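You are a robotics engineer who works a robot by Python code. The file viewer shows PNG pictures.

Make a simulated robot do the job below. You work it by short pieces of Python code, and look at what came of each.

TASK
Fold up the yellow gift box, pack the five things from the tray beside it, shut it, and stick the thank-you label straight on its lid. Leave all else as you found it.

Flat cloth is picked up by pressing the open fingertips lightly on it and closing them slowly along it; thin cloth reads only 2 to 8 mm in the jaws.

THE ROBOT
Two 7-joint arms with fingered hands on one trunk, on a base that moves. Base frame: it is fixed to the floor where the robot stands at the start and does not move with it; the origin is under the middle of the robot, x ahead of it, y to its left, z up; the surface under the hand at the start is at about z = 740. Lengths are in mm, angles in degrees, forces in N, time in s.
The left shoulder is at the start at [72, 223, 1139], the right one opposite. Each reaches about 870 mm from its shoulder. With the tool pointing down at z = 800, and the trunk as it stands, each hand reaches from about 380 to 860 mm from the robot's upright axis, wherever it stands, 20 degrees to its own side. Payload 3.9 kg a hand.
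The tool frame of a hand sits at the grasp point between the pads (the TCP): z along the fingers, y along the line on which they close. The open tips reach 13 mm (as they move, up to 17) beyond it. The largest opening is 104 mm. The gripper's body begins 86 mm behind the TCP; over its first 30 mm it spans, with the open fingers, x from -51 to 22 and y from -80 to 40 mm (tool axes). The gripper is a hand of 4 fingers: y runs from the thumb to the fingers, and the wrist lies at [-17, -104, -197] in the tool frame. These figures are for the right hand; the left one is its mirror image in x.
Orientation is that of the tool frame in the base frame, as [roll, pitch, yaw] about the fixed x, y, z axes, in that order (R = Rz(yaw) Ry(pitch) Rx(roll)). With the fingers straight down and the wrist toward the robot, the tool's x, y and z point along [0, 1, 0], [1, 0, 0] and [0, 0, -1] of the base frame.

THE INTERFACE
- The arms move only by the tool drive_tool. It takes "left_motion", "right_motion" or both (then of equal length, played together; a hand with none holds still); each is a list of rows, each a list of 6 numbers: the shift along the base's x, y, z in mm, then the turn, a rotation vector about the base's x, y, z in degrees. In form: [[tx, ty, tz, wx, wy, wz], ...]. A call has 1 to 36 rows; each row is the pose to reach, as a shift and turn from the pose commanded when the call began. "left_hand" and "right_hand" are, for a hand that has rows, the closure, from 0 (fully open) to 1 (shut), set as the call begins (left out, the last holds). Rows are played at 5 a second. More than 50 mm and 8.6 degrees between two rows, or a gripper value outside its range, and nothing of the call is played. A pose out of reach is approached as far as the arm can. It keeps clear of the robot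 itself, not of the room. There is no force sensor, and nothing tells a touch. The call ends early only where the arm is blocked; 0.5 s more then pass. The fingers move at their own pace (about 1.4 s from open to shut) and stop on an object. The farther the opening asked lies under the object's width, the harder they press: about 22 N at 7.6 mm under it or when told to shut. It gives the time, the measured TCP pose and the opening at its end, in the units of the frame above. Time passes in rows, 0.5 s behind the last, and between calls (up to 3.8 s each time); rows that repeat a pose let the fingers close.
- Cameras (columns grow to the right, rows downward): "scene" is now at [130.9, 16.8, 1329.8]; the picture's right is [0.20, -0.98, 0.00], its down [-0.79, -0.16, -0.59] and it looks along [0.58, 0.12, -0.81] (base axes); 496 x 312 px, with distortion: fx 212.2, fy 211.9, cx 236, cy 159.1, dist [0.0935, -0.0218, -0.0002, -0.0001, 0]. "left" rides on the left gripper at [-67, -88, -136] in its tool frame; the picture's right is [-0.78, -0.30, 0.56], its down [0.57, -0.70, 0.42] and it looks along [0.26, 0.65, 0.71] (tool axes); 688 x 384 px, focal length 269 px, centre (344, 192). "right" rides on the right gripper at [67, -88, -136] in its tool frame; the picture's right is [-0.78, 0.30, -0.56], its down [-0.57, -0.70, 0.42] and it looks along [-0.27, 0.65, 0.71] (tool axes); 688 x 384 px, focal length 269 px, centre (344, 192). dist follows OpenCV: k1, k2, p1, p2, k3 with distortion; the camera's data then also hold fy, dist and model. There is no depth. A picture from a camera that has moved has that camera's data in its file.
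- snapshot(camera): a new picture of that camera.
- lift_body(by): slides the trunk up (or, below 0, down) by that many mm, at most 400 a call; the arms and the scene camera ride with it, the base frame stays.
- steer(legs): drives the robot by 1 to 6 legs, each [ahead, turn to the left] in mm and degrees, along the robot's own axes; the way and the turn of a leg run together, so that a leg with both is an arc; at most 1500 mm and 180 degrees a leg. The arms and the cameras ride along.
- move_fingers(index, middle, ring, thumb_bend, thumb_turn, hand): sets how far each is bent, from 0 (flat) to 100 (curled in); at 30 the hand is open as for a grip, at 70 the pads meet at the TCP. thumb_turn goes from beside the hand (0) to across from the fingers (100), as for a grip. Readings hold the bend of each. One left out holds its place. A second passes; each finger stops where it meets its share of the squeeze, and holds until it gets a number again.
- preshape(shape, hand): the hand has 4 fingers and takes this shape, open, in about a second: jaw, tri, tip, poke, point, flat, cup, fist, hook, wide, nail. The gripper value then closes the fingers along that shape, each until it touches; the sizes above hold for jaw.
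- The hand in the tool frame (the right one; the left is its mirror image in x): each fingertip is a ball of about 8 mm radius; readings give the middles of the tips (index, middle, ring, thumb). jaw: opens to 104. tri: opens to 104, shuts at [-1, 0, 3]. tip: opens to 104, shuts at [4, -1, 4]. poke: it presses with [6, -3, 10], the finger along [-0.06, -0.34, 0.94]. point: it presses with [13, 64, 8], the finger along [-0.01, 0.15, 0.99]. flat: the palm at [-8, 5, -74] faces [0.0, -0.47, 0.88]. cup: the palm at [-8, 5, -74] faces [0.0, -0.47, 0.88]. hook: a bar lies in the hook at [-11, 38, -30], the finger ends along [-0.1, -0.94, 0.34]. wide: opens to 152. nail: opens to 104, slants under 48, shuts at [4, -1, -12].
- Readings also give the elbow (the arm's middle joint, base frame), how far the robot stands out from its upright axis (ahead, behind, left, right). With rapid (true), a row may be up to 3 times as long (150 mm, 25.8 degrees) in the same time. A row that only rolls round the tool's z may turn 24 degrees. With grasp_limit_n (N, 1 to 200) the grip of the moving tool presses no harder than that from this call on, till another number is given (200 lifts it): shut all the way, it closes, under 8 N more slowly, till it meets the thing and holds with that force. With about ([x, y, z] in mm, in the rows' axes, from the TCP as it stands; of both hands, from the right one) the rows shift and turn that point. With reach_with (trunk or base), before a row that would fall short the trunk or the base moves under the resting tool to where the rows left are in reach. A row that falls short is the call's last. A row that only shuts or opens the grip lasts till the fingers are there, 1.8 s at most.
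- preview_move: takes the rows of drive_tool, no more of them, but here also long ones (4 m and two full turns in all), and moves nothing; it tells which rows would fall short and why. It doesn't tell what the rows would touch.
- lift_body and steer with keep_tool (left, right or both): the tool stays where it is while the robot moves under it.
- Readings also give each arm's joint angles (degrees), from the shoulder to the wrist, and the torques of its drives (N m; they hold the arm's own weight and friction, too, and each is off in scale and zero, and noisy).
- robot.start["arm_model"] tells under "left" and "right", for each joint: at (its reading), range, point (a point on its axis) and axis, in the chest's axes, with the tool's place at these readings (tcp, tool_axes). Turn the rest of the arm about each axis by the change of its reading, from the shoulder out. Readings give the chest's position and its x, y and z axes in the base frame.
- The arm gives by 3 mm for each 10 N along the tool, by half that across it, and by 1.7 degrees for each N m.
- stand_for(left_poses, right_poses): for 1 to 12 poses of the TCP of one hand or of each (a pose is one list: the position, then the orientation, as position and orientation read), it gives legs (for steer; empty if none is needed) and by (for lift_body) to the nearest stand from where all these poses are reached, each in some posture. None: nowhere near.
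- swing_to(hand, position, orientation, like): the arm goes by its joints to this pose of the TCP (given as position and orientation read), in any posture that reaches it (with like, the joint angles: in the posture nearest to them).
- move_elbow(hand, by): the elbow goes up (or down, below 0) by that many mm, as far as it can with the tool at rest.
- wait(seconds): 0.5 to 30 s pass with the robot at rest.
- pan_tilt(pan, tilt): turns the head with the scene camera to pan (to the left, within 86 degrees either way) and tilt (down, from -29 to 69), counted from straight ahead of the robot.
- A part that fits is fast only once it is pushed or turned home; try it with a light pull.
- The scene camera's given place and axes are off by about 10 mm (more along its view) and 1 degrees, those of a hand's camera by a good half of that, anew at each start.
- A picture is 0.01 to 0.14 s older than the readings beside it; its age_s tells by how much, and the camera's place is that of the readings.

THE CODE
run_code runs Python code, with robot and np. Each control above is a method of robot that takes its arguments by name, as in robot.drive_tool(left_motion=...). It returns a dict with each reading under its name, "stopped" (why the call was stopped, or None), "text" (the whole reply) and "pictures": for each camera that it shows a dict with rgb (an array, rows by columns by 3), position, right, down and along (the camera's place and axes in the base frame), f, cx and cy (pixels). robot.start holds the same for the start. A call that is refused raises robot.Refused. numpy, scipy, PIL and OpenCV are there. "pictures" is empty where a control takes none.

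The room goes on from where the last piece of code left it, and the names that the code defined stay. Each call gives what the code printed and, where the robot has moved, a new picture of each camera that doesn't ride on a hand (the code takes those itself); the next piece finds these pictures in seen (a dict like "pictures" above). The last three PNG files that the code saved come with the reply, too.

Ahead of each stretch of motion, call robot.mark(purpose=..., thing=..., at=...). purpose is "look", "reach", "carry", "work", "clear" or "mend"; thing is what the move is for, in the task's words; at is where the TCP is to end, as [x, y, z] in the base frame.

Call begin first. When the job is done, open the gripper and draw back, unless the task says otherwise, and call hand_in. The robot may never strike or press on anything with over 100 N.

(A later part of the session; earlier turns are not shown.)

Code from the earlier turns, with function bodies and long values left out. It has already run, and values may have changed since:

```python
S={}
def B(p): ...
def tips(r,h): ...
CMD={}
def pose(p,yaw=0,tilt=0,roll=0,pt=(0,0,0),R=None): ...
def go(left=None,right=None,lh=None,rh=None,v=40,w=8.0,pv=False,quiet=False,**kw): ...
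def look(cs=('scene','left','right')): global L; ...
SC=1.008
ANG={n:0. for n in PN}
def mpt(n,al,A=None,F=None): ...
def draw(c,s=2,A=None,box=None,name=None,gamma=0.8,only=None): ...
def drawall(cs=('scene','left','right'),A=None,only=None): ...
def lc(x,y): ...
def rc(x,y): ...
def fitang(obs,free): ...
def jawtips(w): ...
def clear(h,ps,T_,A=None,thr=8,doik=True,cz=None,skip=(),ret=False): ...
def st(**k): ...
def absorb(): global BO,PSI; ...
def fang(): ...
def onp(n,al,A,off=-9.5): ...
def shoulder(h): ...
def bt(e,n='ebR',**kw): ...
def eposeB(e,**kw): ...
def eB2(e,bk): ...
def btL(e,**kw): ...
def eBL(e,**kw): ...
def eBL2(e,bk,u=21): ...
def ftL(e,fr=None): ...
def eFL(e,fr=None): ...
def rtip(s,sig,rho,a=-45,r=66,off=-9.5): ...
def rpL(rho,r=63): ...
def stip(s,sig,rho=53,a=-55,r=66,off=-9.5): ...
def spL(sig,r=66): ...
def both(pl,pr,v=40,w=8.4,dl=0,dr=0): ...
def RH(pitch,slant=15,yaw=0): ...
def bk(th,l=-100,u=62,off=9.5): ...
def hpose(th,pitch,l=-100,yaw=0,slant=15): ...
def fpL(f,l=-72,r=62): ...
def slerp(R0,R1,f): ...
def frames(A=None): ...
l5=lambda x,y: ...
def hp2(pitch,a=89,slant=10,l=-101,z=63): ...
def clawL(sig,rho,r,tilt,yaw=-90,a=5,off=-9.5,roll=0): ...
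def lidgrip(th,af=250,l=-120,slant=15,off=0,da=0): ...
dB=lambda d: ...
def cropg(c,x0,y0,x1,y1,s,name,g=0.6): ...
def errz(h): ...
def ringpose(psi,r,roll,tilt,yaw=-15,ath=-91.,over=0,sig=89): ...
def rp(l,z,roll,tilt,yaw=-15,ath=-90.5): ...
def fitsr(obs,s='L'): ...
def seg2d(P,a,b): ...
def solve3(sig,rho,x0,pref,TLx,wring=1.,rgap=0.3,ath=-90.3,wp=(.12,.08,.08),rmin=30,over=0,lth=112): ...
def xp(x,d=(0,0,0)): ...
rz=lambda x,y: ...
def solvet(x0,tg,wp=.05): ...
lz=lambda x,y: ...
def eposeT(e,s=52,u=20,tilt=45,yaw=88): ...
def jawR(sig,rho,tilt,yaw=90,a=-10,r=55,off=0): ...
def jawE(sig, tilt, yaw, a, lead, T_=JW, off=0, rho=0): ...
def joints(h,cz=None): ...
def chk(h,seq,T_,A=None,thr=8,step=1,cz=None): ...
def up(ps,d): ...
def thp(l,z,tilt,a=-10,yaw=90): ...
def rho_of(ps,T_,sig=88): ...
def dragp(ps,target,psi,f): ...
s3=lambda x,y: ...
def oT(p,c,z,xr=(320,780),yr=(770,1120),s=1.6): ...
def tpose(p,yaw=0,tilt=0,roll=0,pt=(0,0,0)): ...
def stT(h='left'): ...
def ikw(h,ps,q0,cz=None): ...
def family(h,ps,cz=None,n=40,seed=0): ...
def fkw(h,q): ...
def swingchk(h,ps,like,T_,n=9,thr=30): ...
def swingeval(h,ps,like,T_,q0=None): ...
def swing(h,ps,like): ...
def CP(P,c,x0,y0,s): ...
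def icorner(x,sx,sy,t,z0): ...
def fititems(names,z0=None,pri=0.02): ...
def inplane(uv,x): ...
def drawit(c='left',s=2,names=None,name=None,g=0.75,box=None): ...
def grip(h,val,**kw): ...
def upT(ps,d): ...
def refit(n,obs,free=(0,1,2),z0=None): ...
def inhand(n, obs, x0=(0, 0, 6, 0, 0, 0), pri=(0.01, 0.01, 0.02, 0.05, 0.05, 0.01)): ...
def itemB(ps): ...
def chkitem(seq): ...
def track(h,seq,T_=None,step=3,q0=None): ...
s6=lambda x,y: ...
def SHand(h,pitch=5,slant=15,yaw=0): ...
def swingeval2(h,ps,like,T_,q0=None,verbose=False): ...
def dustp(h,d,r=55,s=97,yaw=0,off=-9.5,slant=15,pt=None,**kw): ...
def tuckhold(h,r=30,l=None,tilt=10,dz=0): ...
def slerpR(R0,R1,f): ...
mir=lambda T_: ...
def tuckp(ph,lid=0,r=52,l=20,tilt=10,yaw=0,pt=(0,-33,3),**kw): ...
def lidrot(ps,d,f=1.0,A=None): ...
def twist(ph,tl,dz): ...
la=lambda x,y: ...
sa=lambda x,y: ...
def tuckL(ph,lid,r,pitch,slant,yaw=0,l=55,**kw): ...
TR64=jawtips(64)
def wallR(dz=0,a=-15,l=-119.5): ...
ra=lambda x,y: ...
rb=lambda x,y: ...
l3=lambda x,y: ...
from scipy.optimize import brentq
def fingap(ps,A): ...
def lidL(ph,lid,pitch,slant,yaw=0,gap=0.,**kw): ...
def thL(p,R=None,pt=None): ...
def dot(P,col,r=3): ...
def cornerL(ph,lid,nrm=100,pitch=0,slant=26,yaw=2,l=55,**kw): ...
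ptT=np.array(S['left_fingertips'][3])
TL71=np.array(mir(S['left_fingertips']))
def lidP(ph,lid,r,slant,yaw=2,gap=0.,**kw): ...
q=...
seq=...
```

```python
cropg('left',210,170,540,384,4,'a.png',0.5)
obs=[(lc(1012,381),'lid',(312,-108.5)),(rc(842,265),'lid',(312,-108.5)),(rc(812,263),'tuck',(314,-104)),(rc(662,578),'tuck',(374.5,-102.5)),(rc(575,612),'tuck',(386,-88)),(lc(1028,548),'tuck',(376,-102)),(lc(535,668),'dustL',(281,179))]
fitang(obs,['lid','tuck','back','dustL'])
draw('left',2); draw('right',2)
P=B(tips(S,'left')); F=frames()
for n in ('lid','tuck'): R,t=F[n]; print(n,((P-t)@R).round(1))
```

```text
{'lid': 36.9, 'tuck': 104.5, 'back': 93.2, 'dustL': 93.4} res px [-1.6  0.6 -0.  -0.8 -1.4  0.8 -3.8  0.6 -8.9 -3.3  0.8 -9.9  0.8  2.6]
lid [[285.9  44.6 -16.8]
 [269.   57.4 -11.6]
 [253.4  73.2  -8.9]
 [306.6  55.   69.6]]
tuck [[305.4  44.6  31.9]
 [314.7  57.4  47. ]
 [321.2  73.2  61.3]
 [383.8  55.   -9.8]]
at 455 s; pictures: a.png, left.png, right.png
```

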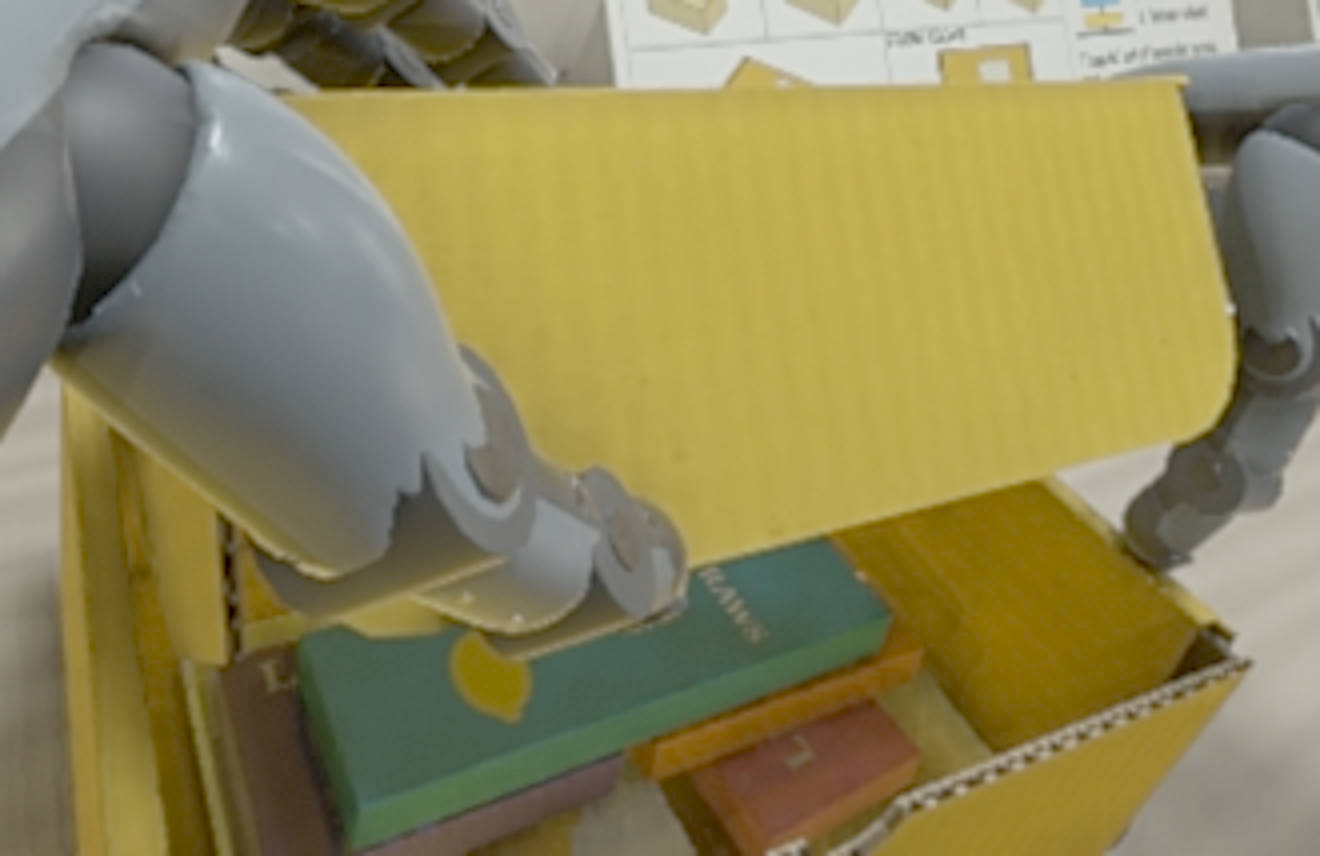

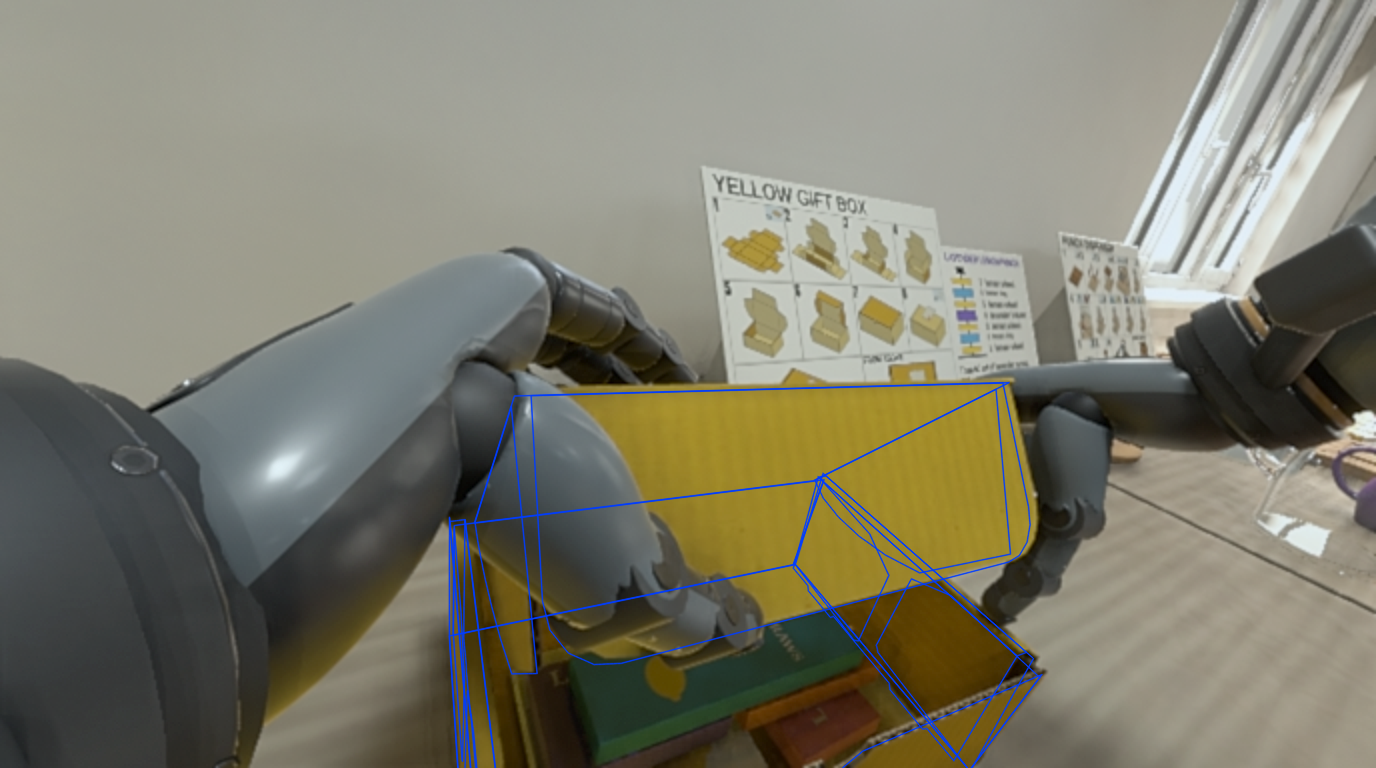

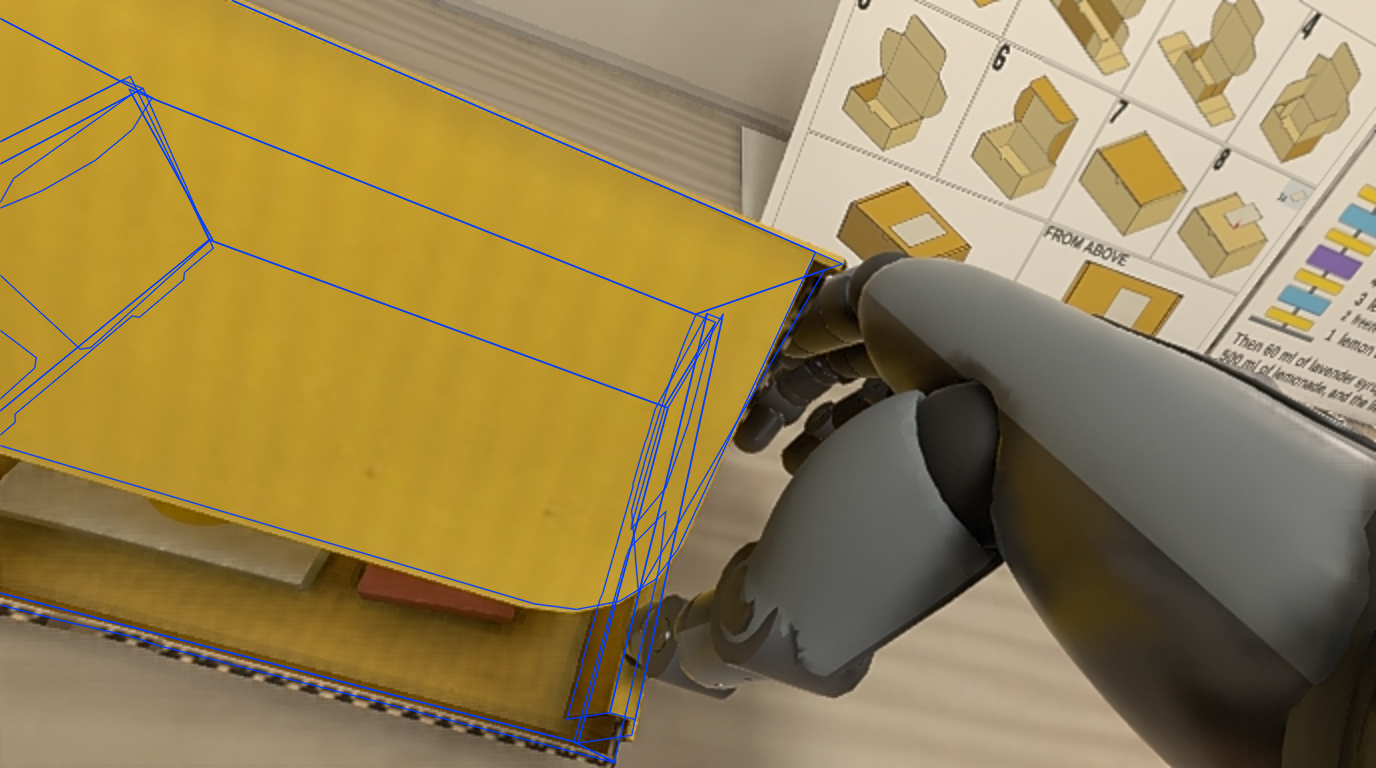

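```python
ANG.update(back=91.5,lid=38.5,tuck=104.)
def mk(ph,lid,r,pitch,slant,pt,yaw=2,l=55,**kw):
    A=st(tuck=ph,lid=lid,**kw); return pose(onp('tuck',(312+r,l),A,-9.5),R=SHand('left',pitch,slant,yaw),pt=pt),A
def gapT(ps,A,T_):
    T_=np.array(T_,float).copy(); T_[:,0]*=-1; P=B(T_[:3]@ps[1].T+ps[0]); R,t=frames(A)['lid']; Y=(P-t)@R; return (-Y[:,2]-9.5).round(1),(Y[:,0]/SC-158).round()
T48=np.array([[10.1,31.8,3.8],[-11.4,31.7,4.5],[-32,32.4,1.8],[-0.5,-33,3.2]]); pt48=np.array([0.5,-33,3.2])
s1=[mk(103.5,ld,68.5,p,sl_,ptT) for ld,p,sl_ in [(39.5,-27,38),(41,-34,39),(42.5,-41,40)]]
for ps,A in s1: print(B(ps[0]+ps[1]@ptT).round(1),gapT(ps,A,TL71))
q=np.array(S['left_joint angles'])
for a_ in [(104,48,53,-47,42),(104,53,52,-50,44),(104,58,51,-53,45),(104,63,50,-56,46),(103,68,49,-59,47)]:
    ps,A=mk(*a_,pt48); q,e,P=ikw('left',ps,q); print(a_,B(ps[0]).round(),gapT(ps,A,T48),'tip',mpt('tuck',(387,0),A).round(),q.round(),clear('left',ps,T48,A,thr=9,doik=True,skip=('lid',)))
```

```text
[-72.1  55.4 147.6] (array([7.3, 3.7, 0.4]), array([136., 119., 103.]))
[-73.8  55.4 143.6] (array([8. , 6.1, 4.2]), array([144., 127., 111.]))
[-75.4  55.4 139.6] (array([7.9, 7.7, 7.3]), array([152., 135., 120.]))
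(104, 48, 53, -47, 42) [-52.  57. 164.] (array([1.2, 0.7, 1.2]), array([155., 138., 125.])) tip [-74.   0. 114.] [-29.   5.  -3. 126.  94. -50. -53.] ik0 el126 w-49 tuck-thumbT:0 tuck+indexT:1
(104, 53, 52, -50, 44) [-58.  57. 153.] (array([2.3, 1.3, 1.3]), array([153., 137., 123.])) tip [-77.   0. 101.] [-31.   3.  -3. 124.  97. -51. -61.] ik0 el124 w-51 tuck-thumbT:-0 tuck+indexT:2
(104, 58, 51, -53, 45) [-62.  57. 141.] (array([3.4, 1.7, 1.3]), array([151., 135., 122.])) tip [-78.   0.  87.] [-32.   0.  -1. 121. 101. -53. -69.] ik0 el121 w-53 tuck-thumbT:0 tuck+indexT:4
(104, 63, 50, -56, 46) [-66.  57. 129.] (array([4.3, 2.1, 1.2]), array([149., 133., 120.])) tip [-78.   0.  74.] [-32.  -2.   0. 118. 105. -56. -76.] ik0 el118 w-56 tuck-thumbT:0 tuck+indexT:5
(103, 68, 49, -59, 47) [-69.  57. 117.] (array([5.1, 2.4, 1.1]), array([147., 132., 120.])) tip [-78.   0.  61.] [-32.  -3.   2. 114. 108. -59. -83.] ik0 el114 w-59 front+thumbT:-2 front-thumbP:5 tuck-thumbT:-0 tuck+indexT:7
at 455 s; pictures: none, as the robot has not moved
```

```python
go(left=[p for p,A in s1],v=30,quiet=True)
s2=[mk(*a_,pt48)[0] for a_ in [(103.5,45,56,-44,41),(104,48,53,-47,42),(104,51,52,-49,43),(104,54,52,-51,44),(104,56,51.5,-52,44.5)]]
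go(left=s2,v=30,lh=0.684)
look(['scene','left','right']); ANG.update(lid=56.,tuck=104.); drawall()
```

```text
t 457.7 rows 5 chest z 1218.7
 left B=[-61.3  56.6 148. ] err=[-0.7 -0.1  2.1] rot=[-0.3 -0.7 -0.1] w=57.8 wide bend=[47.0, 47.0, 48.0, 47.0, 99.0]
   q=[-30.5, 11.8, -5.2, 122.1, 110.1, -44.1, -70.2] tq=[0.69, 2.34, 2.9, 7.04, 0.32, 0.18, -0.34]
   tipsB=[[-42.5, 46.8, 180.5], [-30.0, 60.8, 171.4], [-19.3, 78.1, 162.8], [-82.7, 53.8, 116.4]]
 right B=[ -16.7 -125.4   95.8] err=[-1.5 -0.2  6.3] rot=[0.5 0.4 0.3] w=63.4 jaw bend=[46.0, 46.0, 45.0, 46.0, 99.0]
   q=[-8.5, 32.2, -40.8, 129.1, -8.2, -72.6, 71.3] tq=[2.53, 0.78, 0.18, 3.19, -0.1, -0.21, -0.38]
   tipsB=[[22.8, -119.2, 92.8], [20.6, -141.0, 89.3], [19.5, -161.5, 86.2], [-57.6, -119.8, 94.1]]
at 458 s; pictures: scene, scene.png, left.png, right.png
```

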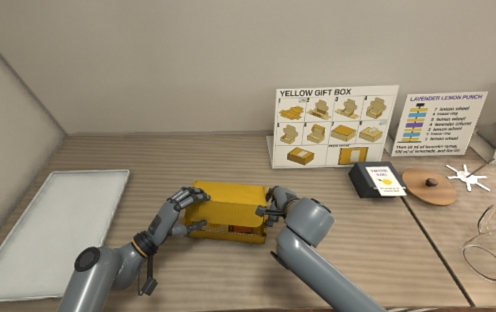

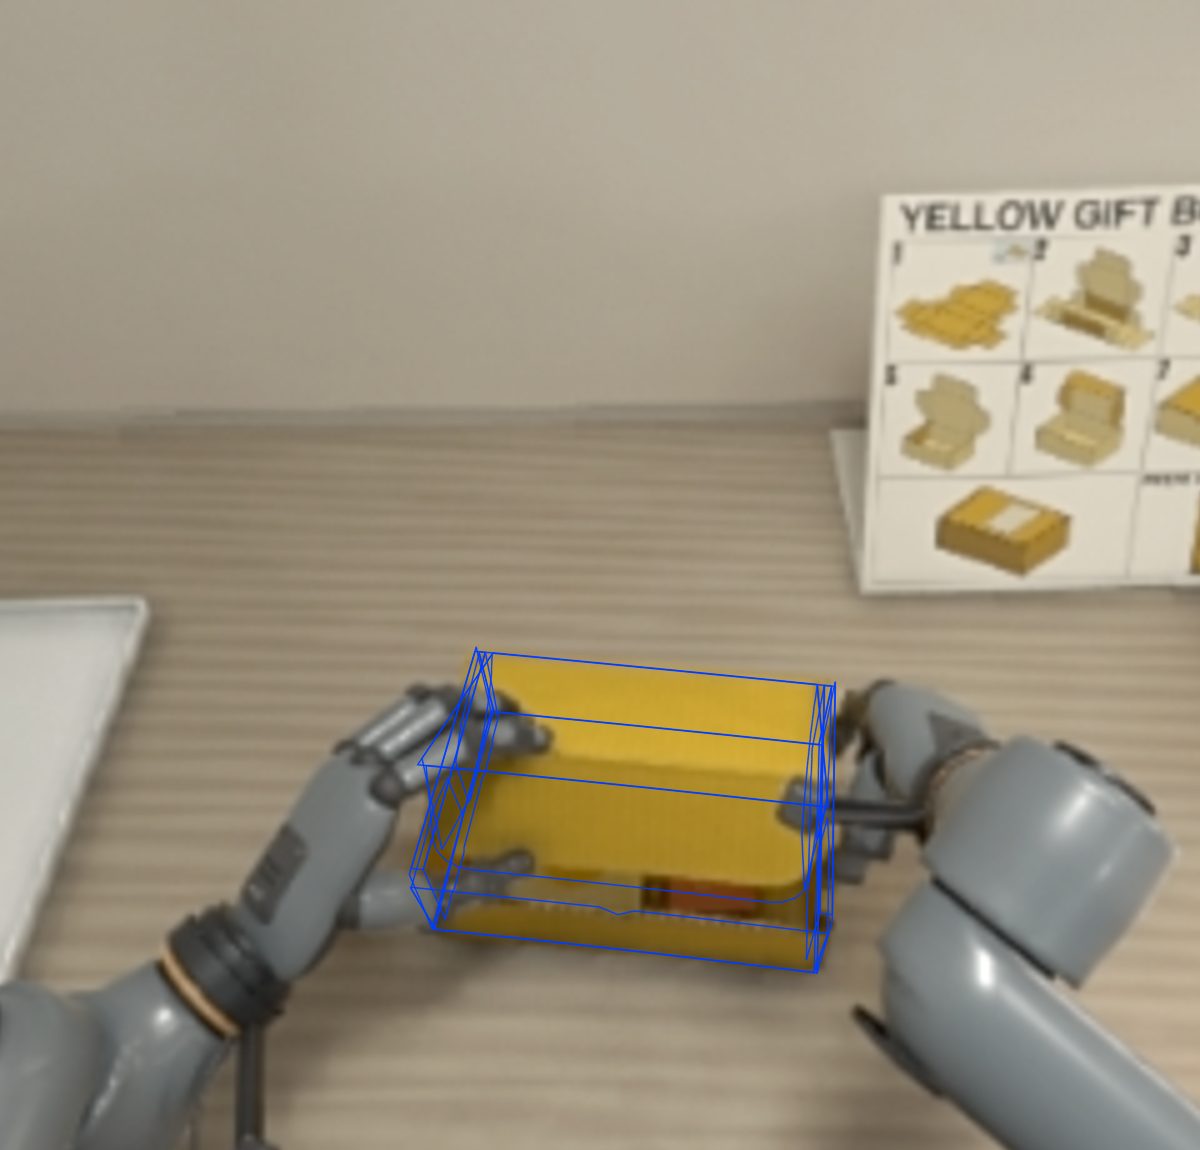

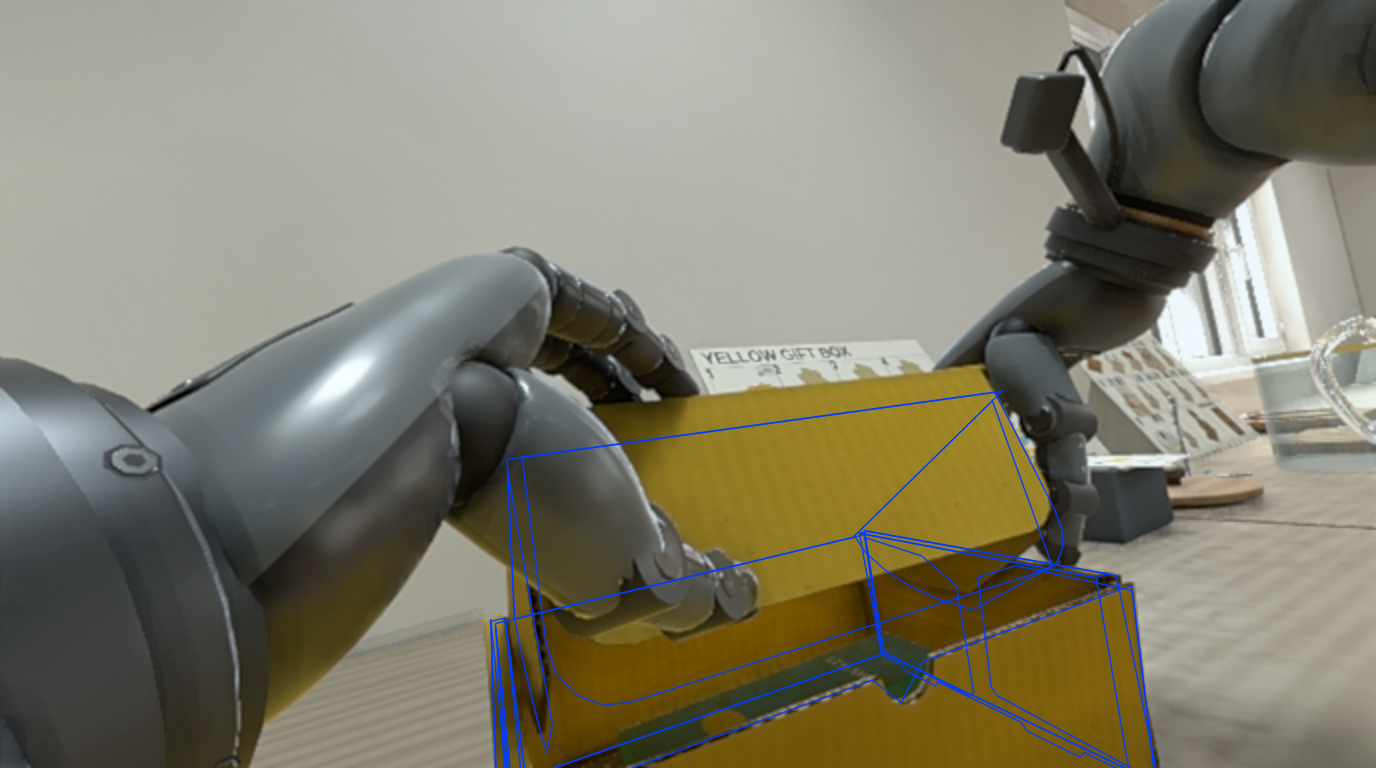

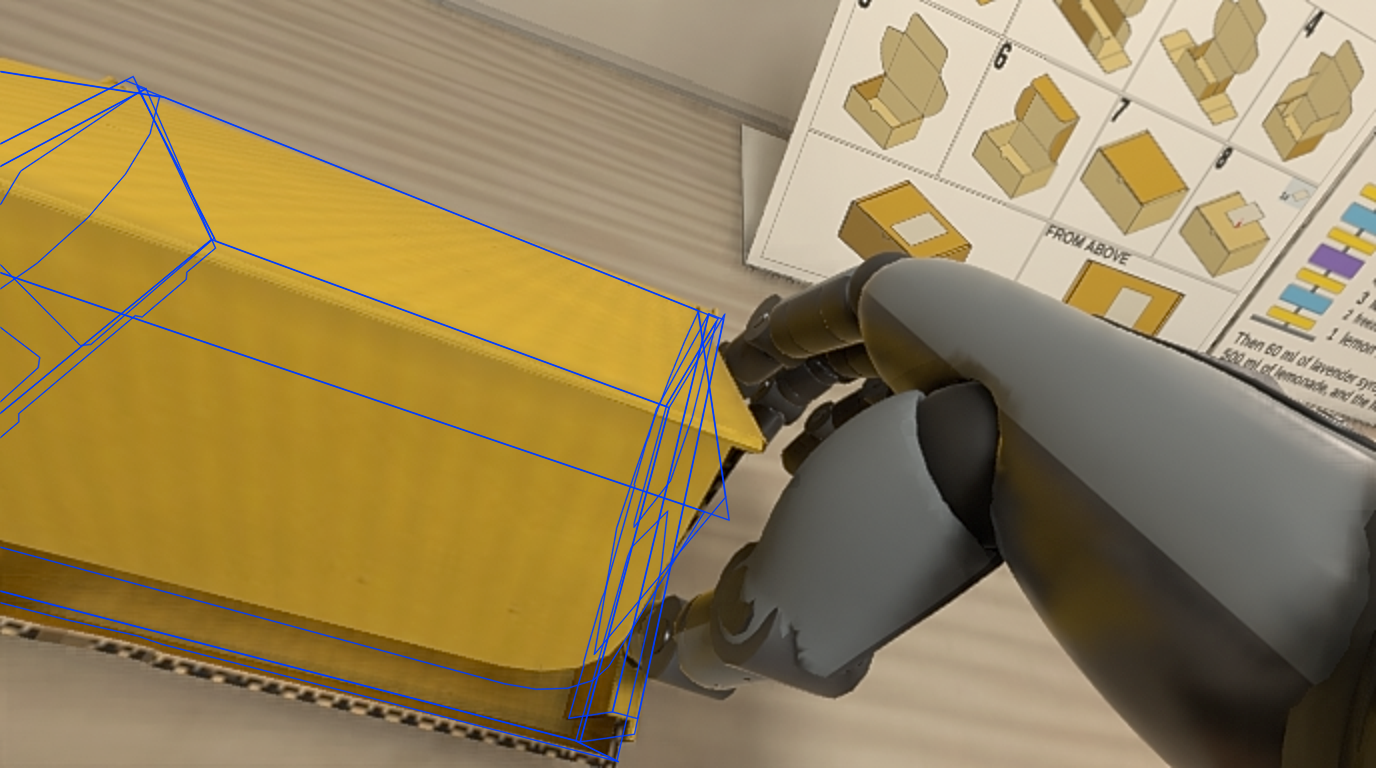

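```python
look(['left','right']); cropg('left',230,170,590,384,3.8,'a.png',0.5); cropg('right',250,130,400,384,4,'b.png',0.5)
ANG.update(lid=50.)
obs=[(lc(986,366),'lid',(312,-108.5)),(rc(764,446),'lid',(312,-108.5)),(rc(730,447),'tuck',(314,-104)),(rc(545,670),'tuck',(386,-86)),(lc(1040,540),'tuck',(383,-97)),(lc(620,642),'tuck',(386,86)),
(lc(1135,585),'front',(-158,-118)),(lc(903,700),'front',(-146.5,0)),(rc(613,765),'front',(-158,-118)),(lc(489,622),'back',(158,118)),(rc(112,80),'back',(158,118)),(rc(716,316),'brR',(75.5,-204.5)),(rc(622,716),'brR',(-75.5,-204.5))]
fitang(obs,['lid','tuck','back','front','da','dl','dpsi'])
draw('left',2)
P=B(tips(S,'left')); F=frames()
for n in ('lid','tuck'): R,t=F[n]; print(n,((P-t)@R).round(1))
print(mpt('tuck',(387,55)).round(1),mpt('front',(-158,55)).round(1))
```

```text
{'lid': 51.4, 'tuck': 105.9, 'back': 90.9, 'front': 85.5, 'da': -2.6, 'dl': 0.8, 'dpsi': 1.2} res px [ -2.2   1.7  -0.2   1.2   1.5   0.8  -9.2  -5.7   3.6 -10.6  -0.9   4.6
  -1.   -0.2   3.2   4.7   4.1  -1.2   0.6   2.3   4.1   4.1  -2.7  -0.6
   2.5   0.3]
lid [[312.8  46.8  -7. ]
 [297.2  60.5  -7.7]
 [283.1  77.6  -7.6]
 [305.4  54.6  68.2]]
tuck [[308.2  46.8   3.6]
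 [311.9  60.5  18.8]
 [315.8  77.6  32.3]
 [382.6  54.6  -9.9]]
[-76.3  54.8 105.7] [-89.6  54.5  80.9]
at 458 s; pictures: a.png, b.png, left.png
```

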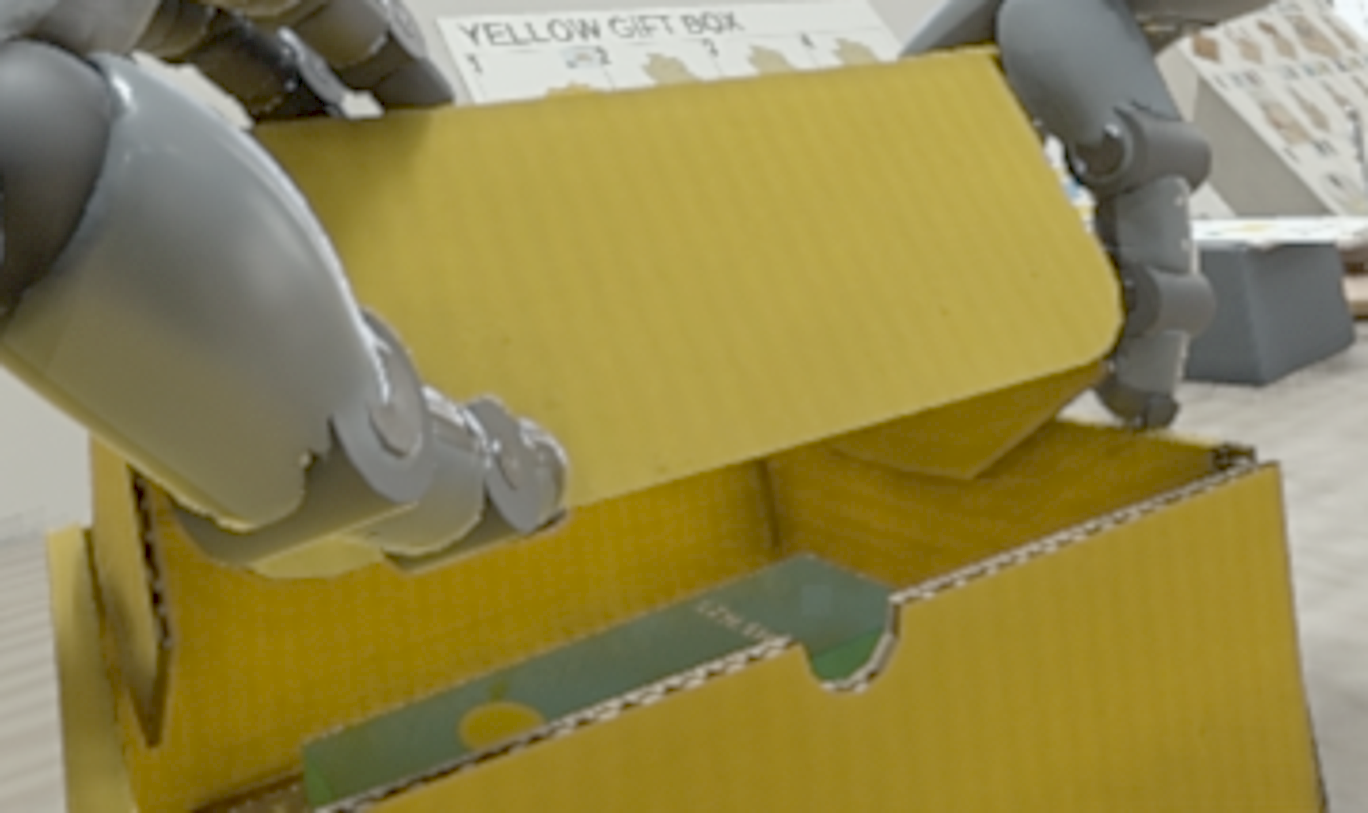

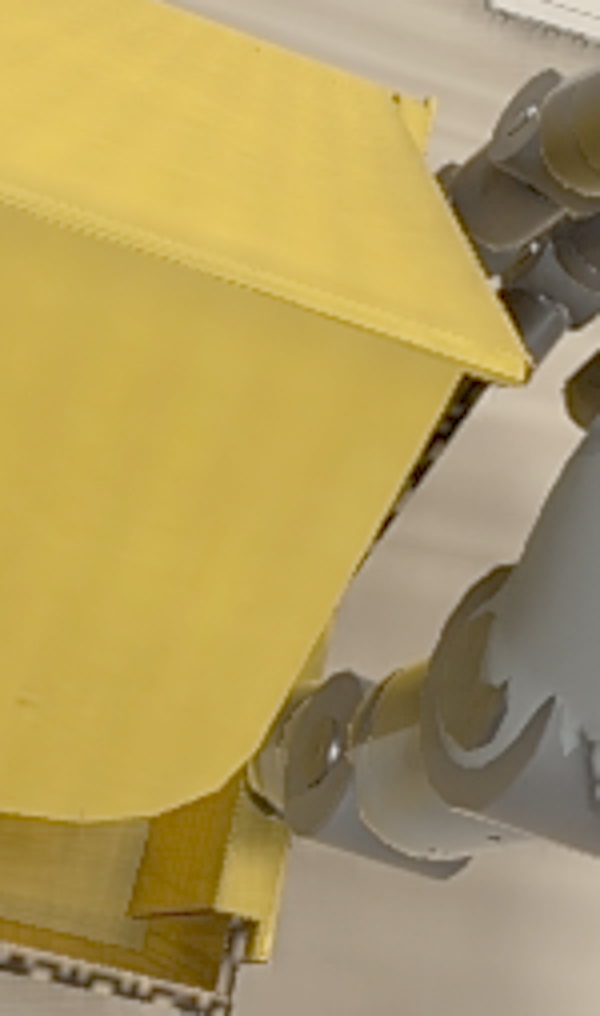

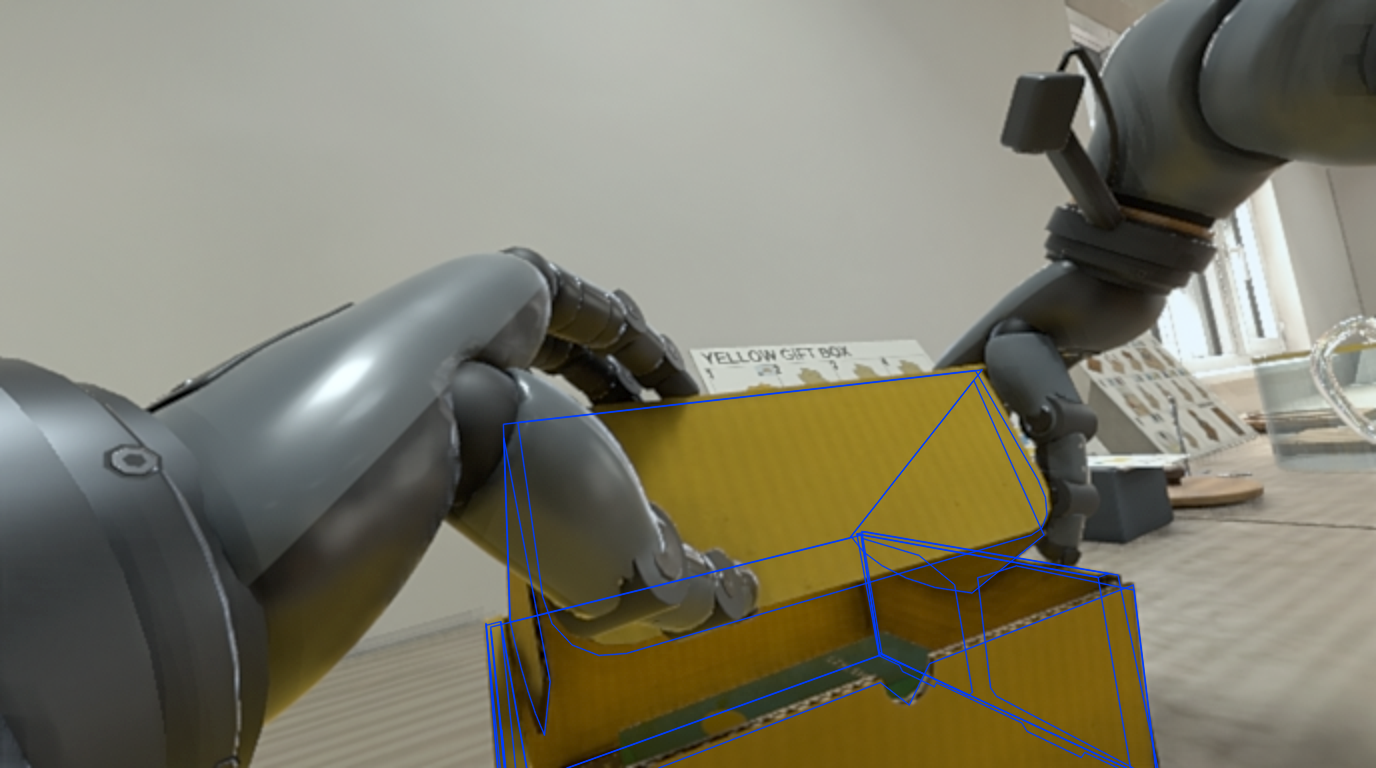

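```python
absorb(); ANG.update(back=90.)
T60=np.array(jawtips(60)); pt60=np.array([0.3,-38.5,3.2])
way=[(100,50,68,-44,43),(90,45,68,-36,41),(78,39,69,-27.8,39),(66,32,70,-19.5,37),(54,26,71,-11.5,35),(42,22,66,-4,33),(41,22,46,2,32)]
s3=[mk(*a_,pt60) for a_ in way]
for a_,(ps,A) in zip(way,s3): print(a_,B(ps[0]+ps[1]@pt60).round(),gapT(ps,A,T60))
robot.mark(purpose='mend',thing='tuck of the gift box lid',at=s3[-1][0][0].tolist())
go(left=[p for p,A in s3],v=45,w=8.55,lh=0.605)
look(['scene','left','right']); ANG.update(lid=24.,tuck=50.); drawall()
```

```text
box T [535.9 427.7 739. ] -7.2
(100, 50, 68, -44, 43) [-82.  55. 126.] (array([-2. , -3.3, -4.3]), array([151., 135., 122.]))
(90, 45, 68, -36, 41) [-85.  55. 149.] (array([-1.6, -3.7, -5.4]), array([159., 143., 129.]))
(78, 39, 69, -27.8, 39) [-84.  55. 179.] (array([ 0.7, -2.1, -4.5]), array([170., 154., 140.]))
(66, 32, 70, -19.5, 37) [-74.  55. 212.] (array([ 6. ,  2.8, -0. ]), array([182., 166., 151.]))
(54, 26, 71, -11.5, 35) [-57.  55. 242.] (array([14. , 10.1,  6.6]), array([192., 175., 160.]))
(42, 22, 66, -4, 33) [-34.  55. 263.] (array([28.1, 23. , 18.5]), array([194., 177., 162.]))
(41, 22, 46, 2, 32) [-16.  55. 255.] (array([40.2, 33.4, 27.2]), array([172., 155., 140.]))
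t 459.6 rows 7 chest z 1218.9
 left B=[ 21.8  56.4 258.4] err=[-1.3 -0.2  3.2] rot=[0.1 0.1 0.2] w=59.9 wide bend=[47.0, 47.0, 47.0, 48.0, 99.0]
   q=[2.1, 28.6, -11.0, 129.3, 61.2, -63.2, 44.7] tq=[8.06, 3.89, 4.81, 7.24, -0.28, 0.8, -0.23]
   tipsB=[[59.2, 47.1, 263.4], [59.1, 57.6, 245.4], [59.3, 72.4, 229.2], [-18.3, 55.6, 258.7]]
 right B=[ -16.5 -125.5   96.2] err=[-1.4  0.1  6.7] rot=[0.5 0.6 0.4] w=66.0 jaw bend=[45.0, 46.0, 45.0, 44.0, 99.0]
   q=[-8.4, 32.2, -40.8, 129.1, -8.1, -72.8, 71.3] tq=[2.23, 0.93, 0.28, 2.57, -0.32, -0.03, -0.38]
   tipsB=[[25.1, -120.9, 93.7], [21.6, -141.0, 89.1], [19.0, -162.4, 86.5], [-57.3, -119.1, 94.6]]
at 460 s; pictures: scene, scene.png, left.png, right.png
```

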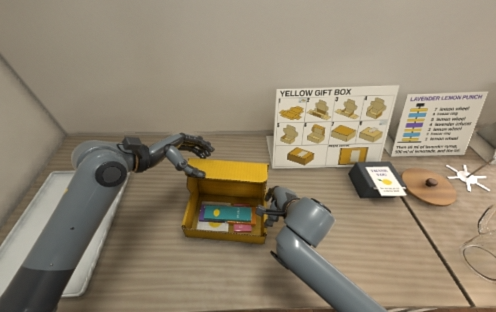

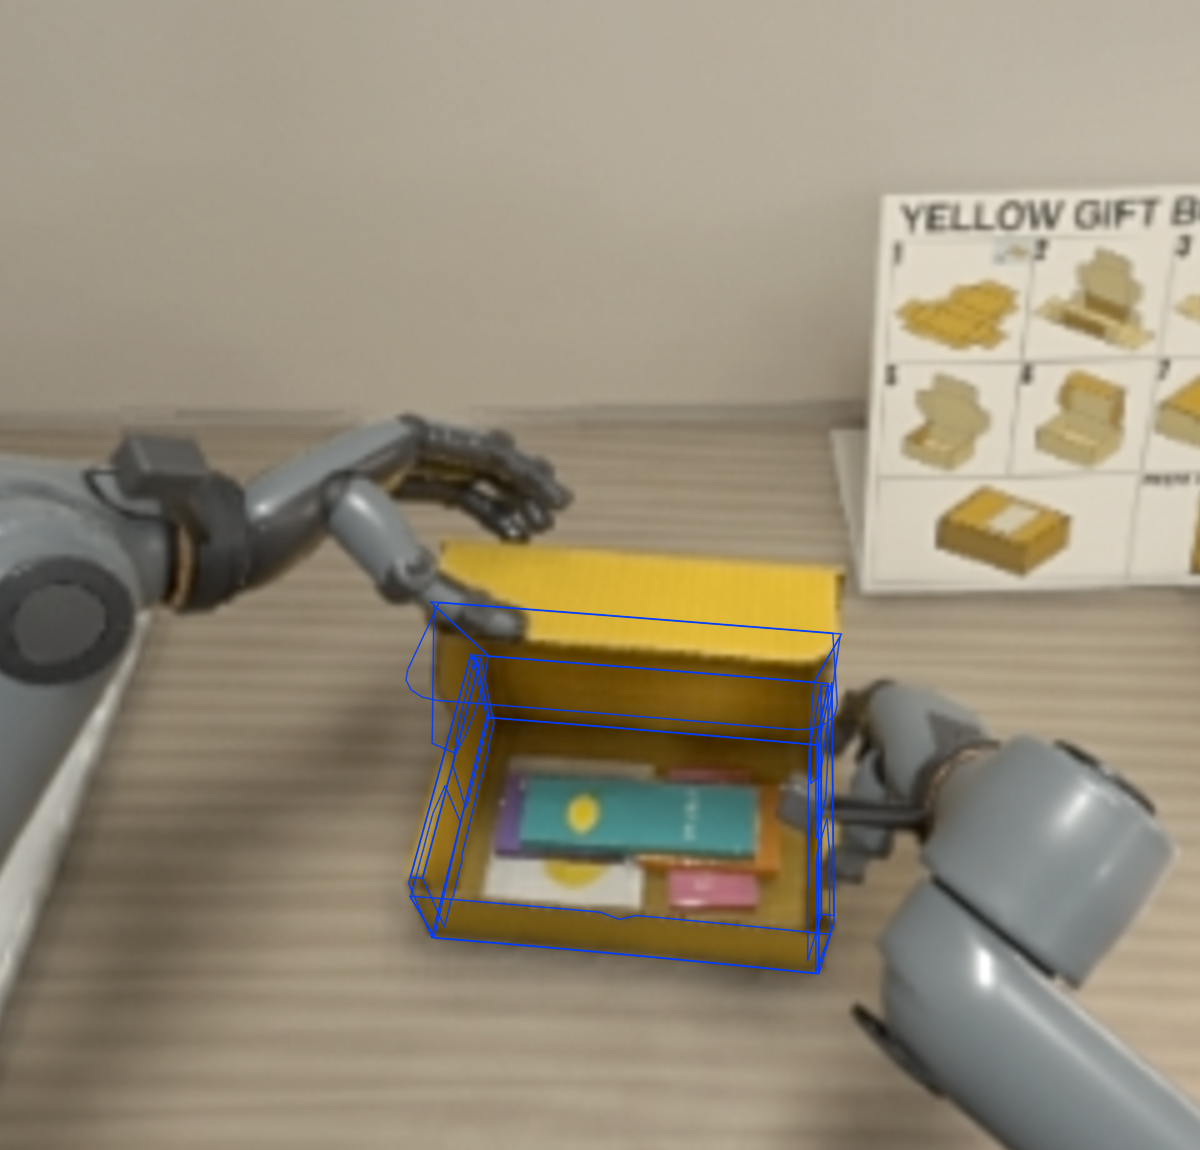

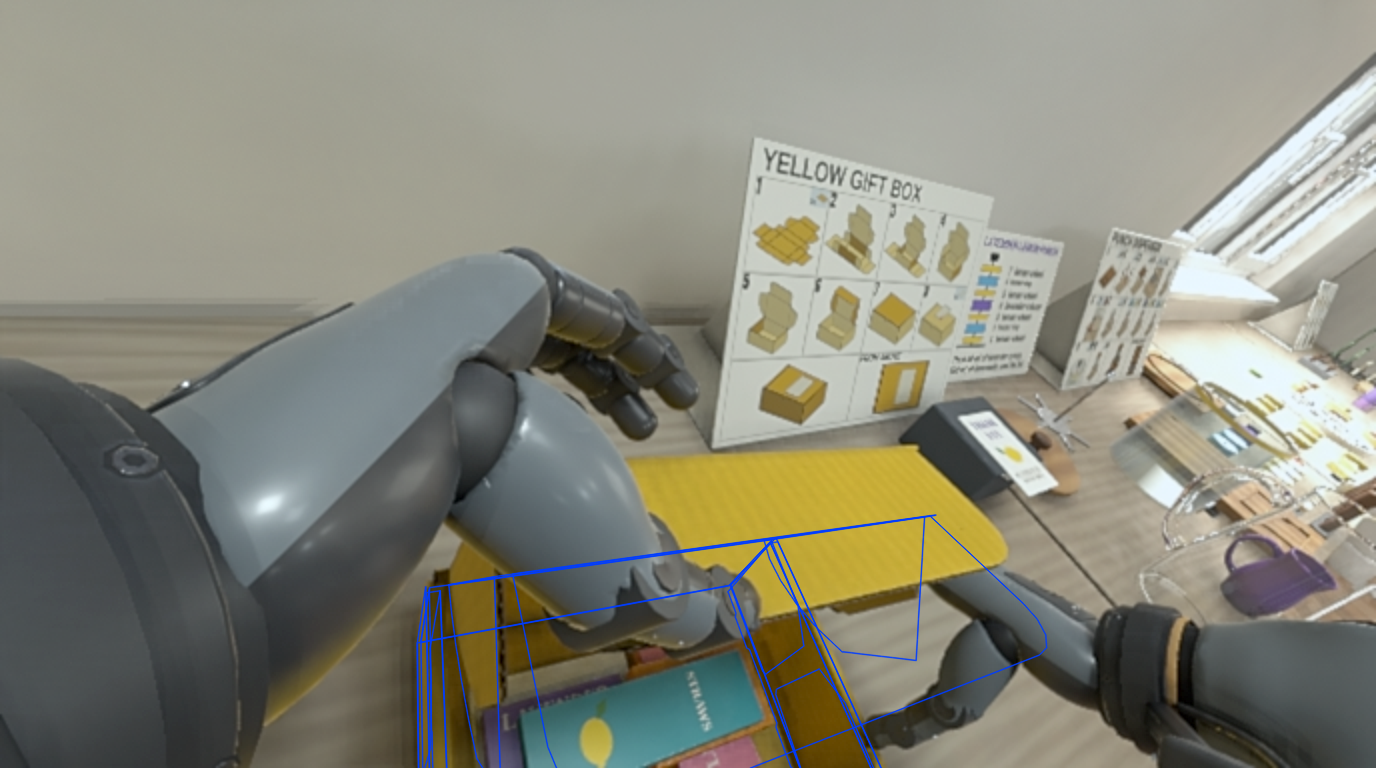

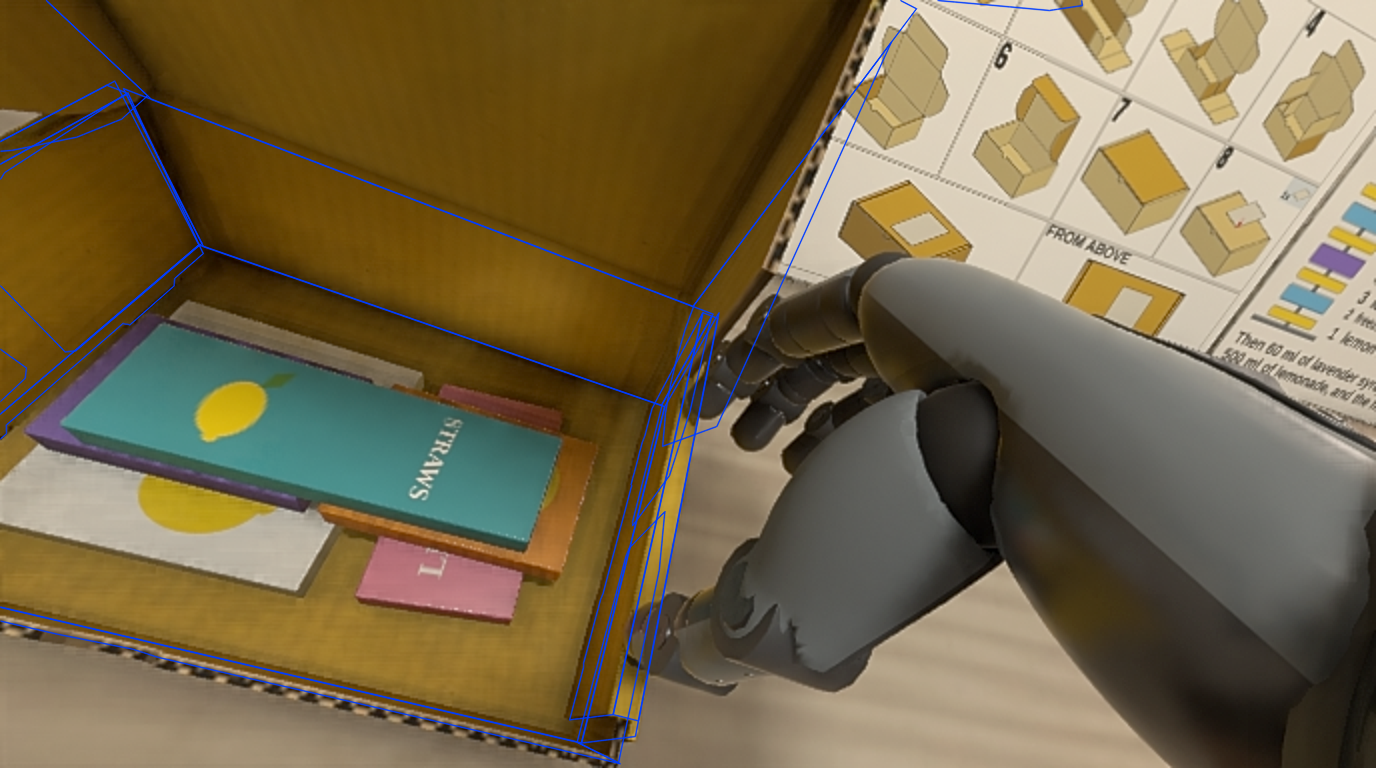

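```python
ANG.update(lid=13.,tuck=65.)
obs=[(lc(917,446),'lid',(312,-108.5)),(lc(1007,553),'tuck',(381,-98)),(rc(775,272),'dustR',(281,-179)),(lc(497,703),'dustL',(281,179)),(rc(148,95),'lid',(159,107.5)),(('scene',(100+442/5,50+542/5)),'lid',(312,108.5)),(('scene',(100+843/5,50+570/5)),'lid',(312,-108.5)),(('scene',(100+810/5,50+662/5)),'tuck',(387,-84))]
fitang(obs,['lid','tuck','back'])
draw('left',2); cropg('left',280,250,440,370,7,'a.png',0.6)
P=B(tips(S,'left')); F=frames()
for n in ('lid','tuck'): R,t=F[n]; print(n,((P-t)@R).round(1))
```

```text
{'lid': 12.9, 'tuck': 63.5, 'back': 89.0} res px [-2.3  3.5  0.5  0.2  1.9 -2.   3.6  2.6  3.6  0.6 -0.1  0.3 -0.   0.8
 -2.4  0.1]
lid [[342.1  47.1 -16.3]
 [324.5  57.6 -12.6]
 [308.6  72.4  -9.4]
 [353.5  55.6  60.5]]
tuck [[312.2  47.1 -32. ]
 [307.7  57.6 -14.5]
 [303.5  72.4   1.1]
 [386.   55.6  -8. ]]
at 460 s; pictures: left.png, a.png
```

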